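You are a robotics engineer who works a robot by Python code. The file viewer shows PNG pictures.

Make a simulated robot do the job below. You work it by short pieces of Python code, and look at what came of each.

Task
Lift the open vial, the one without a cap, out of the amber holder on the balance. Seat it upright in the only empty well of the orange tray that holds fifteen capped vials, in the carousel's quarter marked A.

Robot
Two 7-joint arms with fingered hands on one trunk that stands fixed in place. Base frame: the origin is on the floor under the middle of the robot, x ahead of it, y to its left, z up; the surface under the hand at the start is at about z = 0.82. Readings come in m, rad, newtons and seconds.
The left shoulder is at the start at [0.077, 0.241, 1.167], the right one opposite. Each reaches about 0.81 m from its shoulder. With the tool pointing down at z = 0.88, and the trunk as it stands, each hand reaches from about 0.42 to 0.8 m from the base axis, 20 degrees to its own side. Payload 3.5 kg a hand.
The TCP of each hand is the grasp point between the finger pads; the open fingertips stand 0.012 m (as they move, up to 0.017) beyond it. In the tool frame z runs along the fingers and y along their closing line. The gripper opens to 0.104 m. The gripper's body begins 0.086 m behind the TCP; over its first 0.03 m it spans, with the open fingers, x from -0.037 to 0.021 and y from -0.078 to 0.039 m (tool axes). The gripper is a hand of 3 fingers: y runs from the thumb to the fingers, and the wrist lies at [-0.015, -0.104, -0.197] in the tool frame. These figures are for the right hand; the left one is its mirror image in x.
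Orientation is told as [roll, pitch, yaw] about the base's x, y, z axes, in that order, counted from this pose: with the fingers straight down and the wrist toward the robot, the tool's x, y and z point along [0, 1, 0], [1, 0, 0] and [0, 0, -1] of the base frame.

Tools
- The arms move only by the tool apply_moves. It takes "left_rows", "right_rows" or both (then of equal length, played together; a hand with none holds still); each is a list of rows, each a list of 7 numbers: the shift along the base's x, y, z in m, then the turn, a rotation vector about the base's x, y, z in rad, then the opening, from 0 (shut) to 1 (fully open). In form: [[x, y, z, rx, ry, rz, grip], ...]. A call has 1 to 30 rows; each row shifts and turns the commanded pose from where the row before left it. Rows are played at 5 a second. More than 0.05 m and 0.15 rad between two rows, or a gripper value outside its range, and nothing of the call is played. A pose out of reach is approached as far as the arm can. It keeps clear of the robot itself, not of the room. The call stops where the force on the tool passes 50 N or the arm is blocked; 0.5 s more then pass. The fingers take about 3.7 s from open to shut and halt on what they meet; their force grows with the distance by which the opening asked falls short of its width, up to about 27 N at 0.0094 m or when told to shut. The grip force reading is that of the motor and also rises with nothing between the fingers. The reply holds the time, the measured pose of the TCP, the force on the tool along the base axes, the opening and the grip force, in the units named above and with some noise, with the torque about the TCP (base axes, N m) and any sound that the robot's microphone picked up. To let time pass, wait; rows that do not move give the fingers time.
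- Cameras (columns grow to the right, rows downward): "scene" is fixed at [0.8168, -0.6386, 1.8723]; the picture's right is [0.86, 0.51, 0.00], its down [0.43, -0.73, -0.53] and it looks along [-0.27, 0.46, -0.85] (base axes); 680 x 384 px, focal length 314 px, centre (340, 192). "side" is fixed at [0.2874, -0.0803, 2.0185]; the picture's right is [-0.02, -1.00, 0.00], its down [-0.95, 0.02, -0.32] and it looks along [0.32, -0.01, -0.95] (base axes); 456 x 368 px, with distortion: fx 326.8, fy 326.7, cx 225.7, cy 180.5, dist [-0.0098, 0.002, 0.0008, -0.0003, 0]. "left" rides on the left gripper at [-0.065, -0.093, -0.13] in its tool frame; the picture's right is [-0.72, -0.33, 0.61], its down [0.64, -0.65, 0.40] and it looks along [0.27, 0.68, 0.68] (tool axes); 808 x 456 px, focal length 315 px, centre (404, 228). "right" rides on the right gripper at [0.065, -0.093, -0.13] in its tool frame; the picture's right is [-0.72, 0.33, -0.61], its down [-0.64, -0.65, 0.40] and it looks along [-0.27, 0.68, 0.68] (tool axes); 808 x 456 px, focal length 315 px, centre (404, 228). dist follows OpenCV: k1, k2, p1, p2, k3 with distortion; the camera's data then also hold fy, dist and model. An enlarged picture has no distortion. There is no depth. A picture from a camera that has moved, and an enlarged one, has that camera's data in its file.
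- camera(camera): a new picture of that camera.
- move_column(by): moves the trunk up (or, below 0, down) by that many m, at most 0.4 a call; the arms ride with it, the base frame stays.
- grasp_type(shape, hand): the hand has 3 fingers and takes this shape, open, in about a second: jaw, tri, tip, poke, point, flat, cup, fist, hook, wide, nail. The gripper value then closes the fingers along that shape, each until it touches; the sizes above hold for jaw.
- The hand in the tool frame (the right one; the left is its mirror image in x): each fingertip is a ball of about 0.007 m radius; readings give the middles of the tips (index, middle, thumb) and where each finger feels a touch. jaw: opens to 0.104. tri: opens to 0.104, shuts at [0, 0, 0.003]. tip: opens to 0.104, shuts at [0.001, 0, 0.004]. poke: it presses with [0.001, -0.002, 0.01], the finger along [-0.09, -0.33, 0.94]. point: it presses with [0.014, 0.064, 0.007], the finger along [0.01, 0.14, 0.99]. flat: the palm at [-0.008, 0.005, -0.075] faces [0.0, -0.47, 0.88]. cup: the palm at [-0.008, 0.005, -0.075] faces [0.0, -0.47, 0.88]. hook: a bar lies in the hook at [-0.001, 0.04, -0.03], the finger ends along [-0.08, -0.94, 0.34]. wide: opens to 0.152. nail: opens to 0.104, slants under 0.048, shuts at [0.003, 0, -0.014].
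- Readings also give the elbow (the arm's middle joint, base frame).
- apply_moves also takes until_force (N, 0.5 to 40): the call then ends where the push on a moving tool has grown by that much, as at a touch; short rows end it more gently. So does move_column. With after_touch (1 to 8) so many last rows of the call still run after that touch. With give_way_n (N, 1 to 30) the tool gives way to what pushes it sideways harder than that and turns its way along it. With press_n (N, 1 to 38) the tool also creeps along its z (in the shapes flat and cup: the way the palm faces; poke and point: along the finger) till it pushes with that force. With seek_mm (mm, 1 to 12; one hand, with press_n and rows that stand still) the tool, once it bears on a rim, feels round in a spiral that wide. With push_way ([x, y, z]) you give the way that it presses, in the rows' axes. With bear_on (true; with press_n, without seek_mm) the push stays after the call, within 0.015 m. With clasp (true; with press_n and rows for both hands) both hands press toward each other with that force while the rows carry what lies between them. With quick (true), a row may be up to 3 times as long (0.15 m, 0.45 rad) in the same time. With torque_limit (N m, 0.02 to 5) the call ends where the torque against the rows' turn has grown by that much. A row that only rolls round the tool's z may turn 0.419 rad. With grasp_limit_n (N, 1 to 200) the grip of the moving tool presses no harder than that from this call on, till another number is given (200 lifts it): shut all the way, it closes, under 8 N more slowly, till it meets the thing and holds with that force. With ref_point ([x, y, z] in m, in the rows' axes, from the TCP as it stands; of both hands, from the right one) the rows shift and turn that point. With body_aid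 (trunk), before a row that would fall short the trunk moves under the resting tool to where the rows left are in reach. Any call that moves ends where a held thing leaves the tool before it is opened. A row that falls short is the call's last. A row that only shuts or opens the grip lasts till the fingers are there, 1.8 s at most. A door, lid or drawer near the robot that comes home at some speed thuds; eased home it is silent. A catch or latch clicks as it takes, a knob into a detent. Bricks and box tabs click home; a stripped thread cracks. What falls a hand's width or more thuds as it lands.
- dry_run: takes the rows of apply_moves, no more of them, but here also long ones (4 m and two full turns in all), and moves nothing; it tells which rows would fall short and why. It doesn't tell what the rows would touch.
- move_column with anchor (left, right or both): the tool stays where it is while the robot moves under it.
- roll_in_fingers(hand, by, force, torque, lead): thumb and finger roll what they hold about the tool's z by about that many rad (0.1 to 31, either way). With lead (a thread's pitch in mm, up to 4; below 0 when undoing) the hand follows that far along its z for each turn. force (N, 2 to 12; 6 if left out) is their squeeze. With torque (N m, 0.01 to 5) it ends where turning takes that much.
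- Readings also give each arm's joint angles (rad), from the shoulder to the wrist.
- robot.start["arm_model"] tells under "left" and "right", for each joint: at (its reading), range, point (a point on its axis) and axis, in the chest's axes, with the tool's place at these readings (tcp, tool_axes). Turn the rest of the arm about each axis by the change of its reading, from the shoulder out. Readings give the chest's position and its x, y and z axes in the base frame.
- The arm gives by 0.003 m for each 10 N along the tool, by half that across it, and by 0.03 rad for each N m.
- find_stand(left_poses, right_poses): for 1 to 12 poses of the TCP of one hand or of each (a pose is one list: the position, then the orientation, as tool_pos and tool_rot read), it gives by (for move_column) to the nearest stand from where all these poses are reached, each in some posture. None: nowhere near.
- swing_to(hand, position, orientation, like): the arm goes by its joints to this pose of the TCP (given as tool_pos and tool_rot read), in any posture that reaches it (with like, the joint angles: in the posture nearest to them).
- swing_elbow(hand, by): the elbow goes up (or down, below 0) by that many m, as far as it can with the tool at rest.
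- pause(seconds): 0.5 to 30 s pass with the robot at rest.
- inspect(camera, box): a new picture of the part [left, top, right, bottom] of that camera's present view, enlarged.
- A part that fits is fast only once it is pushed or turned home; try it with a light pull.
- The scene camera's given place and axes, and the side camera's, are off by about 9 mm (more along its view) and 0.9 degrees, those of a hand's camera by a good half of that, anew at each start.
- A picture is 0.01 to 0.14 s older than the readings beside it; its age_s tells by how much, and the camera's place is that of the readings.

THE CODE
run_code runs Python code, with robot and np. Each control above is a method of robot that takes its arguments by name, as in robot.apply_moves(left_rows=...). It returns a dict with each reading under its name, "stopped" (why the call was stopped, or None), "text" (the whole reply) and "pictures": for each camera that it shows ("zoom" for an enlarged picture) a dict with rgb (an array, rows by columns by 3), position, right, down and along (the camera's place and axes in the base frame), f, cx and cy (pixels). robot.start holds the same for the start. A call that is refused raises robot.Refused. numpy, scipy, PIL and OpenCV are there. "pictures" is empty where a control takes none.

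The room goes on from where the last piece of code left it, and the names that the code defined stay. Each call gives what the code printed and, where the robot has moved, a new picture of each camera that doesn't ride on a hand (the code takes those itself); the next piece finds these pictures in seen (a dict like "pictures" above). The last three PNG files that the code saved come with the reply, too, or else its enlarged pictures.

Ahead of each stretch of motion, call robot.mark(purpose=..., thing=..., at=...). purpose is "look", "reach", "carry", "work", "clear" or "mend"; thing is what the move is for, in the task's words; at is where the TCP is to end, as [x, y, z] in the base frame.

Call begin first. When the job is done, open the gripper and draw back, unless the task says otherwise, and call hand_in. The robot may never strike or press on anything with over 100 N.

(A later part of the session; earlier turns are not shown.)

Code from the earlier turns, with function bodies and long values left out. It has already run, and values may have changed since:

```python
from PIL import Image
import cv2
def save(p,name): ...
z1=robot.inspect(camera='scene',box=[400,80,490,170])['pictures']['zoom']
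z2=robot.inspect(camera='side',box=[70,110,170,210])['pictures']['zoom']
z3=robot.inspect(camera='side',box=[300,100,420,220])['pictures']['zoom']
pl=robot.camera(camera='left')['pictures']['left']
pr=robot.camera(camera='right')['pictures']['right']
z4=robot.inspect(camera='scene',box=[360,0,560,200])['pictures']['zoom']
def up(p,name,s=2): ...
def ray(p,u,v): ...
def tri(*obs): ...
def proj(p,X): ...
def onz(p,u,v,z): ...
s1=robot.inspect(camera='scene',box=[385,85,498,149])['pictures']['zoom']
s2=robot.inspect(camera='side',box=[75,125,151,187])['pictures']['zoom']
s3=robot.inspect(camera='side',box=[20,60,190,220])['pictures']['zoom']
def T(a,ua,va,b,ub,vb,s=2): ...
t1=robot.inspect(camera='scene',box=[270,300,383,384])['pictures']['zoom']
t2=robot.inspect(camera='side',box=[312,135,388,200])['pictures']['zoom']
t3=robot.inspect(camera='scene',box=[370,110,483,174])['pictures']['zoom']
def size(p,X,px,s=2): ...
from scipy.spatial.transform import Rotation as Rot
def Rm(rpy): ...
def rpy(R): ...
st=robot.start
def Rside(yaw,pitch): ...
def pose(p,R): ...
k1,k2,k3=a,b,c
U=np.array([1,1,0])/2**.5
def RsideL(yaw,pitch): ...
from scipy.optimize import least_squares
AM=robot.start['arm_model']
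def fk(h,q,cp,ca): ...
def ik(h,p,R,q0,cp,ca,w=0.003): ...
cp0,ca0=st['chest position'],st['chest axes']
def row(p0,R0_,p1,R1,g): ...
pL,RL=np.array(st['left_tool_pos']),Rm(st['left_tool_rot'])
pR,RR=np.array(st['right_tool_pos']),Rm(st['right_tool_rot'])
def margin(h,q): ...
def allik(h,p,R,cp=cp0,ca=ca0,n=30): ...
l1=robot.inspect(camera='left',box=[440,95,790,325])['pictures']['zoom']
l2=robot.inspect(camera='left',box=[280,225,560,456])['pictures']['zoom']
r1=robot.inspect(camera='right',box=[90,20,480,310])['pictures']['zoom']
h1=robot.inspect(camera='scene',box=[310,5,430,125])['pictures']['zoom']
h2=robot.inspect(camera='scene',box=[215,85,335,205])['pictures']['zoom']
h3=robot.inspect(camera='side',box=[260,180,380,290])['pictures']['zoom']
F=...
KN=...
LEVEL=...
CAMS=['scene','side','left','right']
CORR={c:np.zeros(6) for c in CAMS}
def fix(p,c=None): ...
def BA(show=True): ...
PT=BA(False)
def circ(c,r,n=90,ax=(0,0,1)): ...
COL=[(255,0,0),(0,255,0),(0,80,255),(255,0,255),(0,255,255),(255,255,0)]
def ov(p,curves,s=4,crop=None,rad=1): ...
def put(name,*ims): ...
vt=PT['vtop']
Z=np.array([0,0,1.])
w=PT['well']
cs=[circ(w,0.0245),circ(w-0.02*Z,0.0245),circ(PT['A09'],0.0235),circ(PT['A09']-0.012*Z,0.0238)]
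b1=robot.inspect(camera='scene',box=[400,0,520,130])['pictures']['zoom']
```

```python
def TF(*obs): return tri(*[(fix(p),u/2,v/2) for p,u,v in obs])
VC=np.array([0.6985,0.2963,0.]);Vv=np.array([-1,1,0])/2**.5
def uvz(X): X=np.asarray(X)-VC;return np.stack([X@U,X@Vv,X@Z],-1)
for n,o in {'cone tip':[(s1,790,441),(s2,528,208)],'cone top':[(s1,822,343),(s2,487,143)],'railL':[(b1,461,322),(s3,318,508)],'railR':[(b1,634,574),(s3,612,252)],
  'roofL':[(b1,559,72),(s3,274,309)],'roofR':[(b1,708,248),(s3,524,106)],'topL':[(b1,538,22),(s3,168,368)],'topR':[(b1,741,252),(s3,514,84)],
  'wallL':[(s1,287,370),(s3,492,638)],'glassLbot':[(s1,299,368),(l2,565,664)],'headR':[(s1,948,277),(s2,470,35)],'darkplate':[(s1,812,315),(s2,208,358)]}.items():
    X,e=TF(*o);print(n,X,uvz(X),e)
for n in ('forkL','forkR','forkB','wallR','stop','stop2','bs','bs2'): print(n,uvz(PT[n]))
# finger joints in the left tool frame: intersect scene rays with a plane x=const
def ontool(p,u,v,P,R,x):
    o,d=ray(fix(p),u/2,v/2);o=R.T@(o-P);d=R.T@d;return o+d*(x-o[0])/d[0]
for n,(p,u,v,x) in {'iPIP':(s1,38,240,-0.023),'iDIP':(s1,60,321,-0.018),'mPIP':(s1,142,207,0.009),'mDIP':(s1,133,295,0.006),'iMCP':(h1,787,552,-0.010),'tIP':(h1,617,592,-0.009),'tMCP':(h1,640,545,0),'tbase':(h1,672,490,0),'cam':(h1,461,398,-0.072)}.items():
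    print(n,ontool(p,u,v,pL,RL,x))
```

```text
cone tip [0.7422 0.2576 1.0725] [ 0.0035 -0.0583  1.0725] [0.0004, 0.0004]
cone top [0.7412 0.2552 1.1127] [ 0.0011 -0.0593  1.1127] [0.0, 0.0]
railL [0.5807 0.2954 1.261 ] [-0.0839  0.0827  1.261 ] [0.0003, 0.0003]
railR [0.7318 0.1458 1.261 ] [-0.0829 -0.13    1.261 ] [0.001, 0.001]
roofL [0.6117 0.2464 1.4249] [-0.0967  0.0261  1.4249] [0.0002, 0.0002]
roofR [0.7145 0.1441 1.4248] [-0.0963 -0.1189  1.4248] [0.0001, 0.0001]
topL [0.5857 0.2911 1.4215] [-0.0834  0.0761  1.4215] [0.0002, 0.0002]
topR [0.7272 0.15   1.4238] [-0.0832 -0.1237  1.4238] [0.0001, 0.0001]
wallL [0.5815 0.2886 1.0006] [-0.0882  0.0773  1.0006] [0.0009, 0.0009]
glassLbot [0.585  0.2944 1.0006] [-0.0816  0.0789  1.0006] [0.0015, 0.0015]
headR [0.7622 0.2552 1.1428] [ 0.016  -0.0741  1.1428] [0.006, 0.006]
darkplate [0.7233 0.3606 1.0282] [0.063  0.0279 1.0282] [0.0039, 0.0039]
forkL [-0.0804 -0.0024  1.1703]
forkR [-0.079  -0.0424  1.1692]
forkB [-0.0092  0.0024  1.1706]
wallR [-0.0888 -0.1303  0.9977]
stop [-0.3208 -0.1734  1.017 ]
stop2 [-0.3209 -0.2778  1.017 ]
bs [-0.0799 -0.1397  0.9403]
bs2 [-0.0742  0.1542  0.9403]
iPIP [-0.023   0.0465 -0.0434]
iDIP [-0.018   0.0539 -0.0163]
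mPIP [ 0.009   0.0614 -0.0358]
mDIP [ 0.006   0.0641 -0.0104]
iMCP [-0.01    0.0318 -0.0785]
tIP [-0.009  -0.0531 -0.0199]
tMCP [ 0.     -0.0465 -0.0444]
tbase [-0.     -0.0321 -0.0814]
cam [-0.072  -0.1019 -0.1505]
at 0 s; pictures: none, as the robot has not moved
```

```python
X,e=TF((l2,905,620),(h1,617,592));print('thumb IP cap',RL.T@(X-pL),e)
X,e=TF((h2,645,115),(h3,208,527));print('R cam body',RR.T@(X-pR),e)
X,e=TF((h1,461,398),(k3,706,348));print('L cam body',RL.T@(X-pL),e)
def chain(*pr,step=0.006):
    out=[]
    for a,b in zip(pr[:-1],pr[1:]):
        a=np.array(a,float);b=np.array(b,float);n=max(2,int(np.linalg.norm(a[:3]-b[:3])/max(step,0.5*min(a[3],b[3])))+1)
        out+=list(np.linspace(a,b,n))
    return np.array(out)
def handmodel(h,wd):
    d=0.052-wd/2;P={}
    P['index']=chain((0.008,0.033,-0.076,0.012),(0.014,0.050-.4*d,-0.040,0.010),(0.010,0.057-.78*d,-0.014,0.0085),(0.006,0.059-d,0.003,0.0075))
    P['middle']=chain((-0.016,0.035,-0.074,0.012),(-0.018,0.063-.4*d,-0.034,0.010),(-0.014,0.066-.78*d,-0.011,0.0085),(-0.011,0.059-d,0.004,0.0075))
    P['thumb']=chain((-0.002,-0.028,-0.09,0.021),(0,-0.038+.25*d,-0.065,0.018),(0,-0.046+.45*d,-0.044,0.0125),(0,-0.055+.78*d,-0.018,0.010),(0,-0.059+d,0.002,0.008))
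    P['palm']=np.vstack([chain((x,0.025,-0.08,0.016),(x-0.003,-0.01,-0.10,0.02),(x-0.008,-0.045,-0.122,0.022)) for x in (0.006,-0.014)])
    P['flange']=chain((-0.015,-0.062,-0.14,0.042),(-0.015,-0.104,-0.197,0.04))
    P['cam']=np.vstack([chain((0.01,-0.068,-0.145,0.008),(0.06,-0.098,-0.145,0.008)),[[0.070,-0.103,-0.143,0.022]]])
    if h=='left':
        for k in P: P[k]=P[k]*[-1,1,1,1]
    return P
def place(P,p,R): return {k:np.c_[np.array(p)+v[:,:3]@R.T,v[:,3]] for k,v in P.items()}
def armmodel(h,q,wd,cp=None,ca=None):
    p,R,J,A=fk(h,q,cp0 if cp is None else cp,ca0 if ca is None else ca);P=place(handmodel(h,wd),p,R)
    P['wrist']=chain((*(J[5]-0.018*A[5]),0.047),(*(J[5]+0.018*A[5]),0.047))
    P['fore']=chain((*J[3],0.055),(*J[4],0.05),(*J[5],0.042))
    P['upper']=chain((*J[1],0.06),(*J[3],0.055))
    return P
def clear(A,B,n=4):
    r=[]
    for a,va in A.items():
        for b,vb in B.items():
            r.append((round(float((np.linalg.norm(va[:,None,:3]-vb[None,:,:3],axis=2)-va[:,None,3]-vb[None,:,3]).min()),4),a,b))
    return sorted(r)[:n]
def drawm(p,Ms,s=2):
    im=cv2.resize(np.asarray(p['rgb']).astype(np.uint8),None,fx=s,fy=s,interpolation=cv2.INTER_CUBIC);q=fix(p)
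    for M in Ms:
        for i,(k,v) in enumerate(M.items()):
            for b in v[::2]:
                dz=(b[:3]-q['position'])@q['along']
                if dz>0.03:
                    uv=proj(q,b[:3])*s;cv2.circle(im,(int(uv[0]),int(uv[1])),int(b[3]*q['f']*s/dz),COL[i%6],1)
    return im
qL0=np.array(st['left_joint angles']);qR0=np.array(st['right_joint angles'])
ML=armmodel('left',qL0,0.104);MR=armmodel('right',qR0,0.104)
put('a.png',drawm(h1,[ML]));put('b.png',drawm(h2,[MR]));put('c.png',drawm(h3,[MR]))
O=np.zeros(3)
for thL in (5,15):
  for thR in (65,75):
    for D in (75,90,105):
        print(thL,thR,D,clear(place(handmodel('left',0.046),O-0.021*Z,RsideL(0,thL)),place(handmodel('right',0.066),O-0.013*Z,Rside(D,thR))))
```

```text
thumb IP cap [-0.0046 -0.0552 -0.0158] [0.0, 0.0]
R cam body [ 0.0735 -0.1048 -0.1462] [0.0014, 0.0014]
L cam body [-0.0652 -0.1057 -0.1452] [0.0003, 0.0003]
5 65 75 [(0.0108, 'index', 'thumb'), (0.0169, 'thumb', 'thumb'), (0.0186, 'palm', 'thumb'), (0.0209, 'thumb', 'middle')]
5 65 90 [(0.0089, 'thumb', 'thumb'), (0.0201, 'index', 'thumb'), (0.0221, 'palm', 'thumb'), (0.0271, 'cam', 'flange')]
5 65 105 [(0.0019, 'thumb', 'thumb'), (0.021, 'index', 'index'), (0.0261, 'middle', 'index'), (0.0273, 'palm', 'thumb')]
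5 75 75 [(0.0102, 'index', 'thumb'), (0.0184, 'palm', 'thumb'), (0.0198, 'thumb', 'thumb'), (0.0202, 'thumb', 'middle')]
5 75 90 [(0.0107, 'thumb', 'thumb'), (0.0202, 'index', 'thumb'), (0.0218, 'palm', 'thumb'), (0.0277, 'thumb', 'middle')]
5 75 105 [(0.0024, 'thumb', 'thumb'), (0.021, 'index', 'index'), (0.0256, 'middle', 'index'), (0.0275, 'palm', 'thumb')]
15 65 75 [(0.0026, 'cam', 'flange'), (0.0113, 'thumb', 'thumb'), (0.0124, 'index', 'thumb'), (0.015, 'palm', 'thumb')]
15 65 90 [(0.0009, 'cam', 'flange'), (0.004, 'thumb', 'thumb'), (0.0199, 'palm', 'thumb'), (0.0219, 'index', 'thumb')]
15 65 105 [(-0.0023, 'thumb', 'thumb'), (0.0159, 'cam', 'flange'), (0.0201, 'index', 'index'), (0.0269, 'palm', 'thumb')]
15 75 75 [(0.0106, 'index', 'thumb'), (0.0145, 'palm', 'thumb'), (0.0157, 'thumb', 'thumb'), (0.0191, 'middle', 'thumb')]
15 75 90 [(0.0067, 'thumb', 'thumb'), (0.0188, 'palm', 'thumb'), (0.0203, 'cam', 'flange'), (0.0206, 'index', 'thumb')]
15 75 105 [(-0.0008, 'thumb', 'thumb'), (0.0201, 'index', 'index'), (0.0228, 'cam', 'flange'), (0.0253, 'palm', 'thumb')]
at 0 s; pictures: a.png, b.png, c.png
```

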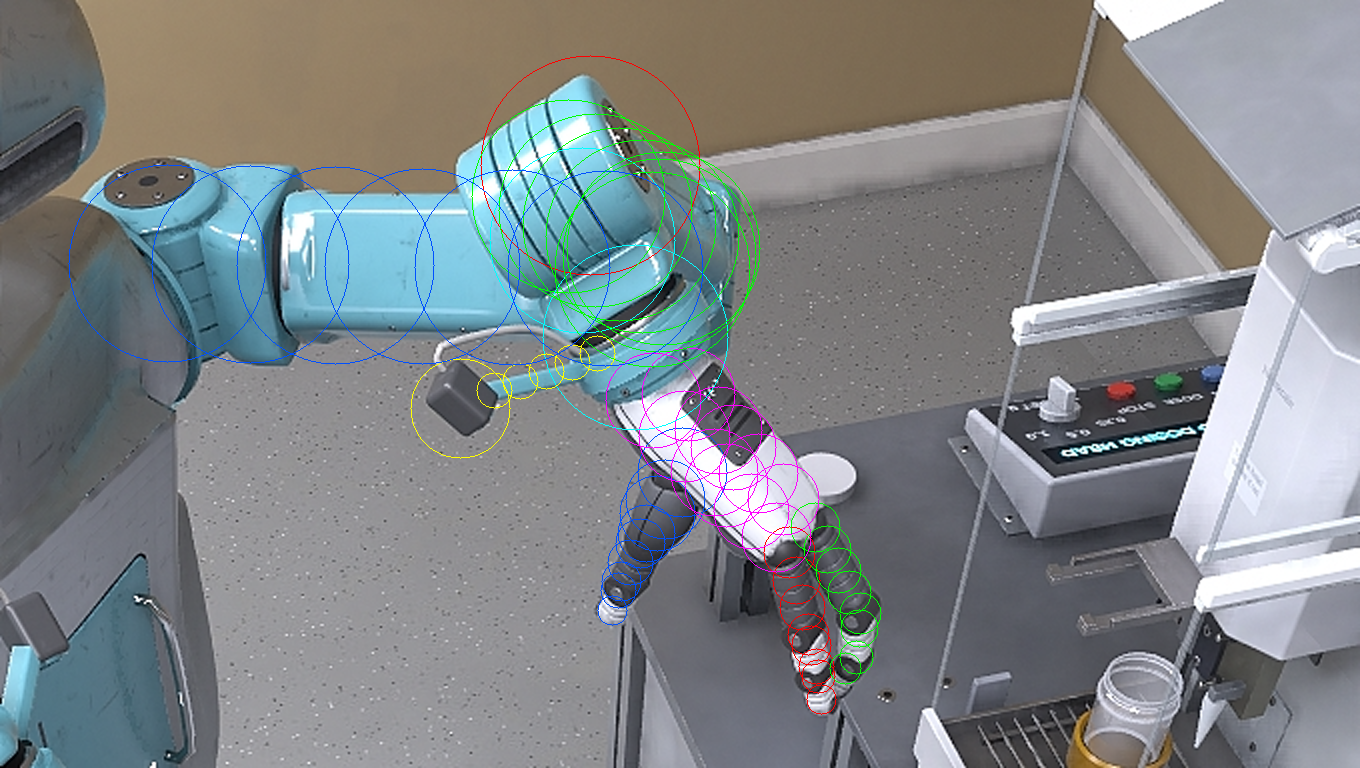

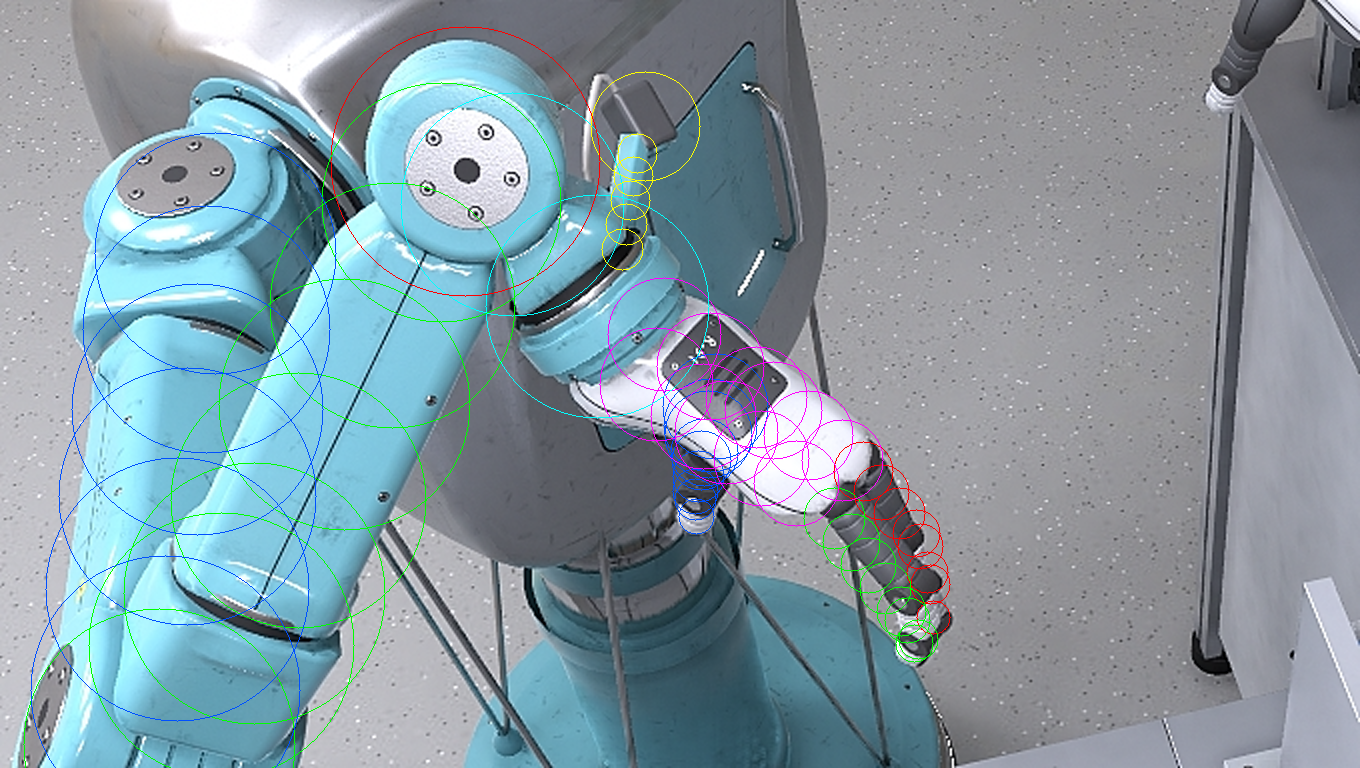

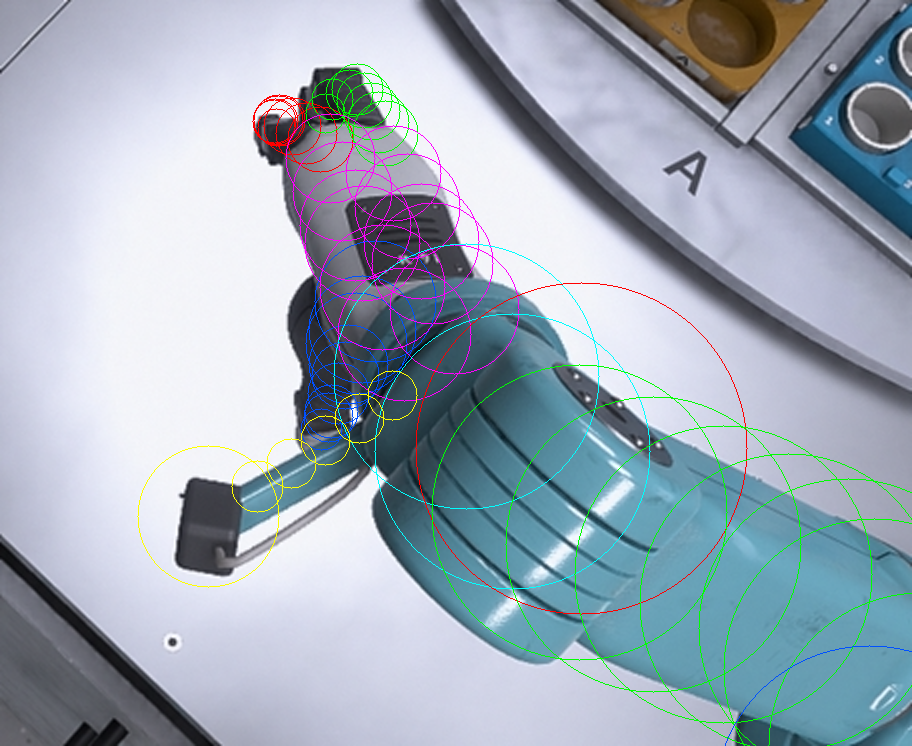

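```python
BOX={'glassL':([-0.085,0.075,0.99],[0.12,0.088,1.43]),'glassR':([-0.085,-0.135,0.99],[0.12,-0.122,1.43]),'front':([-0.093,-0.132,0.94],[-0.08,0.082,1.001]),
 'fork':([-0.086,-0.05,1.155],[0.0,0.005,1.172]),'head':([-0.012,-0.075,1.13],[0.12,0.03,1.42]),'roof':([-0.098,-0.125,1.42],[0.15,0.08,1.46]),
 'cone':([-0.004,-0.066,1.072],[0.009,-0.052,1.13]),'plat':([-0.103,-0.165,0.8],[0.3,0.4,0.941]),'stand':([-0.322,-0.28,0.8],[-0.30,-0.172,1.018]),
 'stand2':([-0.30,-0.28,0.8],[-0.15,-0.14,1.005]),'table':([-1.2,-1.2,0],[0.6,-0.13,0.82]),'table2':([-0.205,-0.13,0],[0.6,0.4,0.82])}
def envclear(M,n=3):
    r=[]
    for a,v in M.items():
        X=uvz(v[:,:3])
        for b,(lo,hi) in BOX.items():
            d=np.linalg.norm(np.maximum(0,np.maximum(np.array(lo)-X,X-np.array(hi))),axis=1)-v[:,3];r.append((round(float(d.min()),4),a,b))
    return sorted(r)[:n]
def ikm(h,p,R,q0,cp=None,ca=None):
    cp=cp0 if cp is None else cp;ca=ca0 if ca is None else ca
    rg=np.array(AM[h]['range']);q0=np.clip(q0,rg[:,0]+1e-3,rg[:,1]-1e-3)
    def f(q):
        a,b,_,_=fk(h,q,cp,ca);m=np.minimum(q-rg[:,0],rg[:,1]-q)
        return np.r_[a-p,0.2*Rot.from_matrix(b@R.T).as_rotvec(),0.004*np.exp(-m/0.25),0.0005*(q-q0)]
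    s=least_squares(f,q0,bounds=(rg[:,0],rg[:,1]));return s.x,round(float(np.linalg.norm(s.fun[:6])),4)
G=VC+1.051*Z
qg0=np.array([0.98,0,-0.4,1.25,-1.03,-1.58,2.53])
for yaw in (15,22,30):
    RG=RsideL(yaw,6)
    for nm,p,wd in (('grasp',G,0.068),('lift',G+0.025*Z,0.046),('pre',G-0.13*U-0.012*Vv,0.104)):
        q,e=ikm('left',p,RG,qg0);print(yaw,nm,q,e,fk('left',q,cp0,ca0)[2][3],envclear(armmodel('left',q,wd)))
RG=RsideL(20,6);PRE=G-0.13*U-0.012*Vv
qpre,e=ikm('left',PRE,RG,qg0)
for s in np.linspace(0,1,11):
    q=qL0+(qpre-qL0)*s;M=armmodel('left',q,0.104);print(round(s,1),fk('left',q,cp0,ca0)[0],envclear(M,2),clear(M,MR,1))
for H in ([0.5,-0.12,1.09],[0.5,-0.18,1.05],[0.54,-0.12,1.10]):
  for yl in (-45,-60,-75):
    H=np.array(H);ql,e1=ikm('left',H-0.021*Z,RsideL(yl,6),np.array([1,0.04,-1.1,2.1,-0.3,-1.6,2.3]));qr,e2=ikm('right',H-0.013*Z,Rside(yl+82,72),qR0)
    A,B=armmodel('left',ql,0.046),armmodel('right',qr,0.066)
    print(H,yl,ql,e1,qr,e2,'\n   ',clear(A,B,2),clear({k:A[k] for k in('cam','flange','wrist','fore')},B,2),envclear(A,1),fk('left',ql,cp0,ca0)[2][5])
```

```text
15 grasp [ 0.8662  0.0473 -0.3937  1.4033 -1.0665 -1.4023  2.5845] 0.0 [0.2935 0.2441 0.9552] [(-0.005, 'middle', 'glassL'), (-0.0032, 'palm', 'glassL'), (-0.003, 'index', 'glassL')]
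15 lift [ 0.9094  0.0613 -0.4082  1.4341 -1.0273 -1.4414  2.5314] 0.0 [0.3023 0.248  0.9647] [(-0.005, 'middle', 'glassL'), (-0.0032, 'palm', 'glassL'), (-0.003, 'index', 'glassL')]
15 pre [ 0.7224 -0.0863 -0.5872  1.6464 -1.2411 -1.6554  2.5029] 0.0 [0.2572 0.199  0.9273] [(0.0243, 'middle', 'glassL'), (0.0312, 'middle', 'front'), (0.0318, 'index', 'glassL')]
22 grasp [ 0.9345 -0.0157 -0.3925  1.2571 -1.1592 -1.4903  2.6572] 0.0 [0.3072 0.2251 0.9708] [(-0.0003, 'middle', 'glassL'), (0.0034, 'index', 'glassL'), (0.0043, 'palm', 'glassL')]
22 lift [ 0.9737 -0.0039 -0.4059  1.2899 -1.1266 -1.5221  2.6009] 0.0 [0.3147 0.2283 0.9797] [(0.0014, 'middle', 'glassL'), (0.0034, 'index', 'glassL'), (0.0043, 'palm', 'glassL')]
22 pre [ 0.7746 -0.1569 -0.5659  1.5087 -1.33   -1.729   2.5551] 0.0001 [0.2677 0.1785 0.9401] [(0.0288, 'middle', 'glassL'), (0.0313, 'index', 'glassL'), (0.0328, 'middle', 'front')]
30 grasp [ 1.0304 -0.0928 -0.3645  1.0458 -1.255  -1.5809  2.7563] 0.0001 [0.3236 0.2027 0.9952] [(0.0018, 'middle', 'glassL'), (0.0117, 'index', 'glassL'), (0.0138, 'palm', 'glassL')]
30 lift [ 1.0642 -0.0812 -0.3804  1.0835 -1.2272 -1.607   2.6968] 0.0001 [0.3294 0.2057 1.0033] [(0.0061, 'middle', 'glassL'), (0.0117, 'index', 'glassL'), (0.0138, 'palm', 'glassL')]
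30 pre [ 0.8464 -0.2356 -0.5219  1.3284 -1.4167 -1.8118  2.6279] 0.0001 [0.2805 0.1565 0.9591] [(0.033, 'index', 'glassL'), (0.0333, 'middle', 'glassL'), (0.0355, 'middle', 'front')]
0.0 [0.5259 0.0783 1.1901] [(0.1295, 'middle', 'fork'), (0.1303, 'fore', 'glassL')] [(0.1736, 'cam', 'cam')]
0.1 [0.5639 0.0697 1.1741] [(0.1044, 'middle', 'glassR'), (0.1057, 'middle', 'fork')] [(0.1799, 'cam', 'cam')]
0.2 [0.598  0.067  1.1588] [(0.0769, 'middle', 'glassR'), (0.0836, 'middle', 'fork')] [(0.1966, 'cam', 'cam')]
0.3 [0.627  0.0706 1.144 ] [(0.0542, 'middle', 'glassR'), (0.0609, 'index', 'glassR')] [(0.2105, 'wrist', 'cam')]
0.4 [0.6497 0.0804 1.1293] [(0.0364, 'index', 'glassR'), (0.0382, 'middle', 'glassR')] [(0.2157, 'wrist', 'cam')]
0.5 [0.665  0.0957 1.1144] [(0.0199, 'index', 'glassR'), (0.0286, 'middle', 'glassR')] [(0.2251, 'wrist', 'cam')]
0.6 [0.6719 0.1153 1.0995] [(0.0286, 'index', 'glassR'), (0.0289, 'index', 'fork')] [(0.2371, 'wrist', 'index')]
0.7 [0.6701 0.1373 1.085 ] [(0.0337, 'index', 'fork'), (0.0548, 'index', 'glassR')] [(0.2394, 'wrist', 'index')]
0.8 [0.6594 0.1596 1.0716] [(0.0513, 'index', 'fork'), (0.0542, 'middle', 'front')] [(0.2446, 'wrist', 'index')]
0.9 [0.6406 0.1799 1.06  ] [(0.0409, 'middle', 'front'), (0.0451, 'middle', 'glassL')] [(0.2531, 'wrist', 'index')]
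1.0 [0.6151 0.1959 1.051 ] [(0.0273, 'middle', 'glassL'), (0.0313, 'index', 'glassL')] [(0.266, 'wrist', 'index')]
[ 0.5  -0.12  1.09] -45 [ 0.8314 -0.0763 -1.2075  1.9518 -0.6999 -1.5165  2.4905] 0.0 [ 2.3856  0.4366 -1.9593  2.047  -1.7123  1.564  -0.5914] 0.0 
    [(0.0144, 'thumb', 'thumb'), (0.0151, 'index', 'thumb')] [(0.0327, 'cam', 'wrist'), (0.0359, 'cam', 'flange')] [(0.0763, 'middle', 'stand')] [ 0.2864 -0.0539  1.0746]
[ 0.5  -0.12  1.09] -60 [ 0.8237  0.0824 -1.1159  2.0589 -0.4493 -1.2374  2.4106] 0.0 [ 2.4446  0.2931 -2.0423  1.9307 -1.5431  1.6046 -0.3938] 0.0 
    [(0.0144, 'thumb', 'thumb'), (0.0151, 'index', 'thumb')] [(0.0334, 'cam', 'wrist'), (0.0359, 'cam', 'flange')] [(0.066, 'middle', 'stand')] [ 0.3107 -0.0009  1.0746]
[ 0.5  -0.12  1.09] -75 [ 0.8539  0.2234 -1.0277  2.0644 -0.1226 -0.9313  2.2885] 0.0 [ 2.4706  0.1661 -2.1124  1.7863 -1.367   1.6488 -0.2433] 0.0 
    [(0.0144, 'thumb', 'thumb'), (0.0151, 'index', 'thumb')] [(0.0344, 'cam', 'wrist'), (0.0359, 'cam', 'flange')] [(0.0565, 'middle', 'stand')] [0.348  0.044  1.0746]
[ 0.5  -0.18  1.05] -45 [ 0.8303 -0.2111 -1.3047  1.668  -0.7784 -1.4579  2.6579] 0.0001 [ 2.278   0.6505 -1.9909  2.1799 -1.9015  1.5698 -0.6213] 0.0 
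    [(0.0144, 'thumb', 'thumb'), (0.0151, 'index', 'thumb')] [(0.0327, 'cam', 'wrist'), (0.0359, 'cam', 'flange')] [(0.0943, 'middle', 'stand')] [ 0.2864 -0.1139  1.0346]
[ 0.5  -0.18  1.05] -60 [ 0.8002 -0.0599 -1.2112  1.8095 -0.6021 -1.1578  2.5363] 0.0 [ 2.3505  0.4943 -2.0829  2.0818 -1.7304  1.6085 -0.3796] 0.0 
    [(0.0145, 'thumb', 'thumb'), (0.0151, 'index', 'thumb')] [(0.0335, 'cam', 'wrist'), (0.0359, 'cam', 'flange')] [(0.0863, 'middle', 'stand')] [ 0.3107 -0.0609  1.0346]
[ 0.5  -0.18  1.05] -75 [ 0.8297  0.0709 -1.131   1.8466 -0.316  -0.8532  2.395 ] 0.0 [ 2.3816  0.3608 -2.1451  1.9522 -1.5483  1.6421 -0.1977] 0.0 
    [(0.0144, 'thumb', 'thumb'), (0.0151, 'index', 'thumb')] [(0.0348, 'cam', 'wrist'), (0.0359, 'cam', 'flange')] [(0.078, 'middle', 'stand')] [ 0.348  -0.016   1.0346]
[ 0.54 -0.12  1.1 ] -45 [ 0.9291 -0.0654 -1.1608  1.8531 -0.6009 -1.4551  2.5288] 0.0 [ 2.3389  0.4186 -1.9445  1.8813 -1.7425  1.5515 -0.7243] 0.0 
    [(0.0144, 'thumb', 'thumb'), (0.0151, 'index', 'thumb')] [(0.0326, 'cam', 'wrist'), (0.0359, 'cam', 'flange')] [(0.0522, 'middle', 'stand')] [ 0.3264 -0.0539  1.0846]
[ 0.54 -0.12  1.1 ] -60 [ 0.9054  0.0808 -1.0647  1.9465 -0.3633 -1.1613  2.4193] 0.0 [ 2.4013  0.2734 -2.0436  1.761  -1.5781  1.6006 -0.5272] 0.0 
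    [(0.0144, 'thumb', 'thumb'), (0.0151, 'index', 'thumb')] [(0.0329, 'cam', 'wrist'), (0.0359, 'cam', 'flange')] [(0.0443, 'middle', 'stand')] [ 0.3507 -0.0009  1.0846]
[ 0.54 -0.12  1.1 ] -75 [ 0.945   0.2169 -1.0023  1.934  -0.0342 -0.8528  2.2821] 0.0 [ 2.4262  0.1397 -2.1257  1.6064 -1.4043  1.6569 -0.3789] 0.0 
    [(0.0144, 'thumb', 'thumb'), (0.0151, 'index', 'thumb')] [(0.0335, 'cam', 'wrist'), (0.0359, 'cam', 'flange')] [(0.0416, 'middle', 'stand')] [0.388  0.044  1.0846]
at 0 s; pictures: none, as the robot has not moved
```

```python
def vline(*obs):
    A=[];b=[]
    for p,u,v in obs:
        o,d=ray(fix(p),u/2,v/2);n=np.array([-d[1],d[0]]);n/=np.linalg.norm(n);A.append(n);b.append(n@o[:2])
    x=np.linalg.lstsq(np.array(A),np.array(b),rcond=None)[0];return uvz(np.r_[x,0]),np.array(A)@x-b
print('glass L',vline((s1,384,2),(s1,300,362),(s2,45,548),(s2,270,732),(l2,55,643),(l2,500,665)))
print('glass R',vline((s1,770,255),(s1,584,765),(s3,622,285),(s3,690,415)))
from scipy.spatial.transform import Slerp
from scipy.interpolate import CubicSpline,PchipInterpolator
def rows_from(p0,R0_,P,Rs,gs):
    out=[]
    for p,R,g in zip(P,Rs,gs): out.append(row(p0,R0_,p,R,float(np.clip(g,0,1))));p0,R0_=np.array(p),R
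    return out
def slerp(Ra,Rb,s): return Rot.from_rotvec(Rot.from_matrix(Rb@Ra.T).as_rotvec()*s).as_matrix()@Ra
RG=RsideL(35,6)
for du,dv,yaw,pit,dz in ((0.17,0.02,20,6,0.0),(0.19,0.02,15,10,0.01),(0.18,0.0,20,10,0.01)):
    PRE=G-du*U-dv*Vv+dz*Z;RP=RsideL(yaw,pit)
    qpre,e=ikm('left',PRE,RP,qg0);print(PRE,qpre,e,fk('left',qpre,cp0,ca0)[2][[3,5]])
    print(min(envclear(armmodel('left',qL0+(qpre-qL0)*s,0.104),1) for s in np.linspace(0,1,21)))
    FKs=[fk('left',qL0+(qpre-qL0)*s,cp0,ca0) for s in np.linspace(0,1,19)[1:]]
    P=[f[0] for f in FKs]+[G-0.07*U,G,G+0.025*Z,G+0.025*Z-0.07*U,PRE+0.025*Z,np.array([0.5,-0.15,1.05])];Rs=[f[1] for f in FKs]+[RG,RG,RG,RG,RP,RsideL(-60,6)]
    print(robot.dry_run(left_rows=rows_from(pL,RL,P,Rs,[0.6]*30))['text'])
```

```text
glass L (array([-0.081,  0.081,  0.   ]), array([ 0.0001,  0.    ,  0.0003, -0.0001, -0.0006,  0.0003]))
glass R (array([-0.0818, -0.1272,  0.    ]), array([ 0.0003, -0.0003, -0.0006,  0.0006]))
[0.5924 0.1619 1.051 ] [ 0.7304 -0.2001 -0.6345  1.5595 -1.3744 -1.7689  2.5302] 0.0001 [[ 0.2547  0.1642  0.9341]
 [ 0.4422 -0.0037  1.0566]]
[(0.0318, 'index', 'glassR')]
every row is in reach
left fingertips at the last pose, as now bent (base frame): [[0.551, -0.124, 1.055], [0.552, -0.123, 1.038], [0.449, -0.181, 1.049]]
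[0.5783 0.1478 1.061 ] [ 0.7027 -0.2055 -0.6581  1.7007 -1.3256 -1.776   2.3787] 0.0001 [[ 0.2476  0.1621  0.9295]
 [ 0.4151 -0.0039  1.0803]]
[(0.0511, 'index', 'glassR')]
every row is in reach
left fingertips at the last pose, as now bent (base frame): [[0.551, -0.124, 1.055], [0.552, -0.122, 1.038], [0.449, -0.181, 1.049]]
[0.5712 0.169  1.061 ] [ 0.6915 -0.2194 -0.6112  1.695  -1.392  -1.7929  2.3747] 0.0001 [[0.2451 0.1591 0.9288]
 [0.4219 0.0037 1.0803]]
[(0.0471, 'index', 'glassR')]
every row is in reach
left fingertips at the last pose, as now bent (base frame): [[0.551, -0.124, 1.055], [0.552, -0.122, 1.038], [0.449, -0.181, 1.049]]
at 0 s; pictures: scene, side
```

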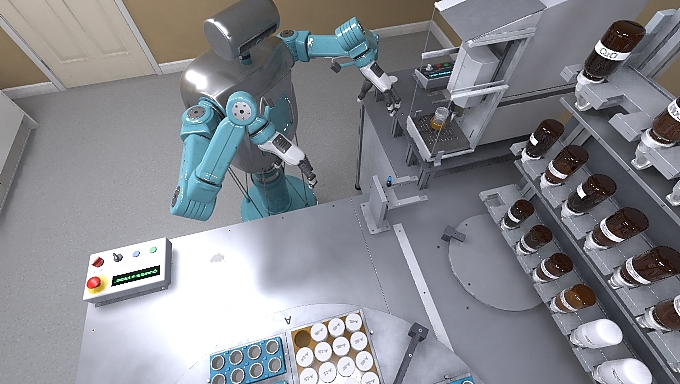

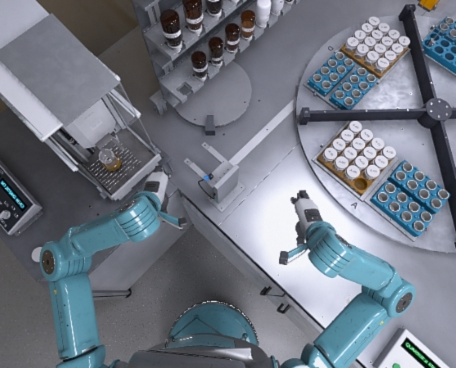

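```python
BOX['glassL']=([-0.085,0.0785,0.99],[0.12,0.088,1.43])
def ease(n): s=np.linspace(0,1,n+1)[1:];return s*s*(3-2*s)
RG=RsideL(32,6);PRE=G-0.115*U-0.004*Vv;RP=RsideL(28,6)
qpre,e=ikm('left',PRE,RP,qg0);print(PRE,qpre,e)
cands={}
for nm in ('slerp','fk'):
  for bul in (0,0.02):
    S=ease(22)
    P=[pL+(PRE-pL)*s+bul*np.array([1,-0.5,0])*4*s*(1-s) for s in S]
    Rs=[slerp(RL,RP,s) if nm=='slerp' else fk('left',qL0+(qpre-qL0)*s,cp0,ca0)[1] for s in S];Rs[-1]=RP
    gs=[1-(1-0.62)*min(1,(i+1)/16) for i in range(22)]
    rows=rows_from(pL,RL,P+[G-0.06*U,G,G+0.025*Z,G+0.025*Z-0.07*U,PRE+0.025*Z-0.02*U,np.array([0.5,-0.15,1.05])],Rs+[RG,RG,RG,RG,RP,RsideL(-60,6)],gs+[0.62]*6)
    cands[nm,bul]=(P,Rs,gs)
    print(nm,bul,np.abs(np.linalg.norm(np.array(rows)[:22,3:6],axis=1)).max(),min(envclear(place(handmodel('left',0.104*g),p,R),1) for p,R,g in zip(P,Rs,gs)),robot.dry_run(left_rows=rows)['text'][:230])
print(envclear(place(handmodel('left',0.0645),G,RG)))
```

```text
[0.62   0.2122 1.051 ] [ 0.824  -0.1875 -0.5109  1.3957 -1.3798 -1.7636  2.6   ] 0.0001
slerp 0 0.16013736064298675 [(0.0319, 'middle', 'front')] left hand would fall short: row 14, 15, 16, 17, 18, 19, 20, 21, 22, 23, 24, 25, 26, 27, 28 (row 14: joint 6, 7 at its end (1 is at the shoulder); short by 0.014 m and 0.157 rad; another posture of the arm reaches the last pose; wi
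slerp 0.02 0.16013736064298675 [(0.0319, 'middle', 'front')] left hand would fall short: row 14, 15, 16, 17, 18, 19, 20, 21, 22, 23, 24, 25, 26, 27, 28 (row 14: joint 6, 7 at its end (1 is at the shoulder); short by 0.007 m and 0.087 rad; another posture of the arm reaches the last pose; wi
fk 0 0.17556030975609932 [(0.0319, 'middle', 'front')] left hand would fall short: row 13, 14, 15, 16, 17, 18, 19, 20, 21, 22, 23, 24, 25, 26, 27, 28 (row 13: joint 6, 7 at its end (1 is at the shoulder); short by 0.005 m and 0.07 rad; another posture of the arm reaches the last pose;
fk 0.02 0.17556030975609932 [(0.0319, 'middle', 'front')] left hand would fall short: row 14, 15, 16, 17, 18, 19, 20, 21, 22, 23, 24, 25, 26, 27, 28 (row 14: joint 6, 7 at its end (1 is at the shoulder); short by 0.013 m and 0.157 rad; another posture of the arm reaches the last pose; wi
[(0.0068, 'middle', 'glassL'), (0.0172, 'thumb', 'cone'), (0.0175, 'index', 'glassL')]
at 0 s; pictures: scene, side
```

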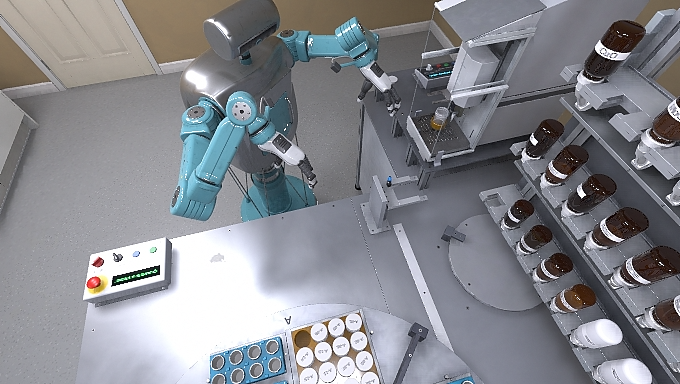

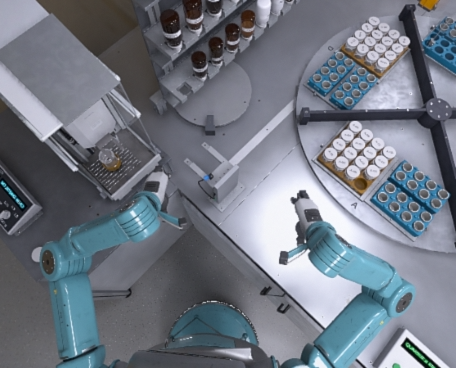

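```python
def Rz(a): return Rot.from_rotvec([0,0,a]).as_matrix()
def trap(n,k=3):
    v=np.minimum(1,np.minimum(np.arange(1,n+1),np.arange(n,0,-1))/(k+1));return np.cumsum(v)/v.sum()
N=22
for bul in (0,0.02):
  for k in (0.2,0.4,0.6):
    for zp in (1,2):
        S=trap(N)
        P=[pL+(PRE-pL)*[s,s,1-(1-s)**zp]+bul*np.array([1,-0.5,0])*4*s*(1-s) for s in S]
        Rs=[Rz(-k*np.sin(np.pi*s))@slerp(RL,RP,s) for s in S]
        gs=[1-(1-0.62)*min(1,(i+1)/12) for i in range(N)]
        rows=rows_from(pL,RL,P+[G-0.06*U,G,G+0.025*Z,G+0.025*Z-0.07*U,PRE+0.025*Z-0.02*U,np.array([0.5,-0.15,1.05])],Rs+[RG,RG,RG,RG,RP,RsideL(-60,6)],gs+[0.62]*6)
        cands[bul,k,zp]=(P,Rs,gs)
        print(bul,k,zp,round(np.linalg.norm(np.array(rows)[:N,3:6],axis=1).max(),3),min(envclear(place(handmodel('left',0.104*g),p,R),1) for p,R,g in zip(P,Rs,gs)),robot.dry_run(left_rows=rows)['text'][:130].split('\n')[0])
```

```text
0 0.2 1 0.147 [(0.0319, 'middle', 'front')] every row is in reach
0 0.2 2 0.147 [(0.0319, 'middle', 'front')] every row is in reach
0 0.4 1 0.173 [(0.0319, 'middle', 'front')] every row is in reach
0 0.4 2 0.173 [(0.0319, 'middle', 'front')] every row is in reach
0 0.6 1 0.2 [(0.0319, 'middle', 'front')] every row is in reach
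0 0.6 2 0.2 [(0.0319, 'middle', 'front')] every row is in reach
0.02 0.2 1 0.147 [(0.0319, 'middle', 'front')] every row is in reach
0.02 0.2 2 0.147 [(0.0319, 'middle', 'front')] every row is in reach
0.02 0.4 1 0.173 [(0.0319, 'middle', 'front')] every row is in reach
0.02 0.4 2 0.173 [(0.0319, 'middle', 'front')] every row is in reach
0.02 0.6 1 0.2 [(0.0314, 'middle', 'fork')] every row is in reach
0.02 0.6 2 0.2 [(0.0319, 'middle', 'front')] every row is in reach
at 0 s; pictures: scene, side
```

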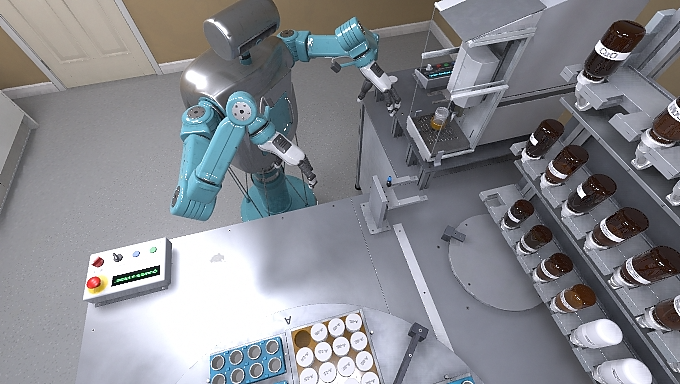

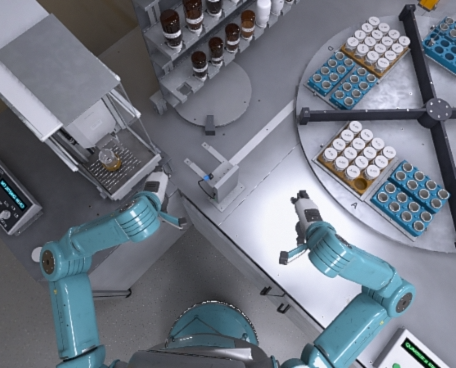

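```python
N=24;S=trap(N)
P=[pL+(PRE-pL)*[s,s,1-(1-s)**1.5]+0.01*np.array([1,-0.5,0])*4*s*(1-s) for s in np.clip(S,0,1)]
Rs=[Rz(-0.3*np.sin(np.pi*s))@slerp(RL,RP,s) for s in S]
gs=[1-(1-0.62)*min(1,(i+1)/12) for i in range(N)]
rows=rows_from(pL,RL,P+[G-0.06*U,G,G+0.025*Z,G+0.025*Z-0.07*U,PRE+0.025*Z-0.02*U,np.array([0.5,-0.15,1.05])],Rs+[RG,RG,RG,RG,RP,RsideL(-60,6)],gs+[0.62]*6)
d=robot.dry_run(left_rows=rows)['text'];print(d)
assert d.startswith('every row')
robot.mark(purpose='reach',thing='the open vial in the amber holder',at=[float(a) for a in G])
r=robot.apply_moves(left_rows=rows[:N]);print(r['text'])
CMD={'left':(PRE.copy(),RP.copy()),'right':(pR.copy(),RR.copy())}
nshot=[0]
def zoom(cam,X,w):
    p=dict(st['pictures'][cam]);p['cam']=cam;u,v=proj(fix(p),X);H_,W_=p['rgb'].shape[:2];h=w*H_/W_
    u=np.clip(u,w/2,W_-w/2);v=np.clip(v,h/2,H_-h/2)
    z=robot.inspect(camera=cam,box=[int(u-w/2),int(v-h/2),int(u+w/2),int(v+h/2)])['pictures']['zoom'];z['cam']=cam;return z
def hcam(h,box=None):
    z=robot.camera(camera=h)['pictures'][h] if box is None else robot.inspect(camera=h,box=box)['pictures']['zoom']
    z['cam']=h;z['shot']=h+str(np.round(z['position'],2));return z
l3=hcam('left');c1=zoom('scene',(PRE+G)/2,113);c2=zoom('side',(PRE+G)/2-0.02*U,80)
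up(l3,'a.png');up(c1,'b.png');up(c2,'c.png');rA=r
```

```text
every row is in reach
left fingertips at the last pose, as now bent (base frame): [[0.551, -0.124, 1.056], [0.552, -0.122, 1.039], [0.449, -0.181, 1.049]]
clock: 5.2
left_tool_pos: [0.6197, 0.2102, 1.051]
left_tool_rot: [-1.467, -0.006, 2.057]
left_force: [0.2, 0.9, -0.3]
left_ft_torque: [-0.01, 0.02, 0.03]
left_grip_width: 0.0639
left_grasp_force: 0.0
left_shape: jaw
left_fingertips: [[-0.0057, 0.0394, 0.0037], [0.0107, 0.0389, 0.0037], [0.0006, -0.04, 0.0031]]
left_joint angles: [0.983, 0.016, -0.827, 1.398, -1.037, -2.023, 2.698]
left_elbow: [0.3098, 0.2245, 0.9733]
right_tool_pos: [0.4509, -0.2672, 1.1877]
right_tool_rot: [0.001, -0.001, 0.002]
right_force: [-0.3, -0.2, -0.5]
right_ft_torque: [-0.02, -0.01, -0.03]
right_grip_width: 0.1035
right_grasp_force: 0.1
right_shape: jaw
right_fingertips: [[0.0059, 0.058, 0.0026], [-0.0113, 0.0595, 0.0035], [0.0005, -0.0592, 0.0017]]
right_joint angles: [1.735, 0.92, -0.723, 2.056, -1.777, 2.007, -2.213]
right_elbow: [0.275, -0.4705, 1.1896]
left joints allow a turn about the tool's z of: [6.283, -0.698]
trunk travel left (down, up): [-0.264, 0.49]
chest position: [0.0574, 0.0003, 1.1705]
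chest axes: [[0.9874, 0.0, -0.158], [0.0, 1.0, 0.0], [0.158, 0.0, 0.9874]]
at 5 s; pictures: scene, side, a.png, b.png, c.png
```

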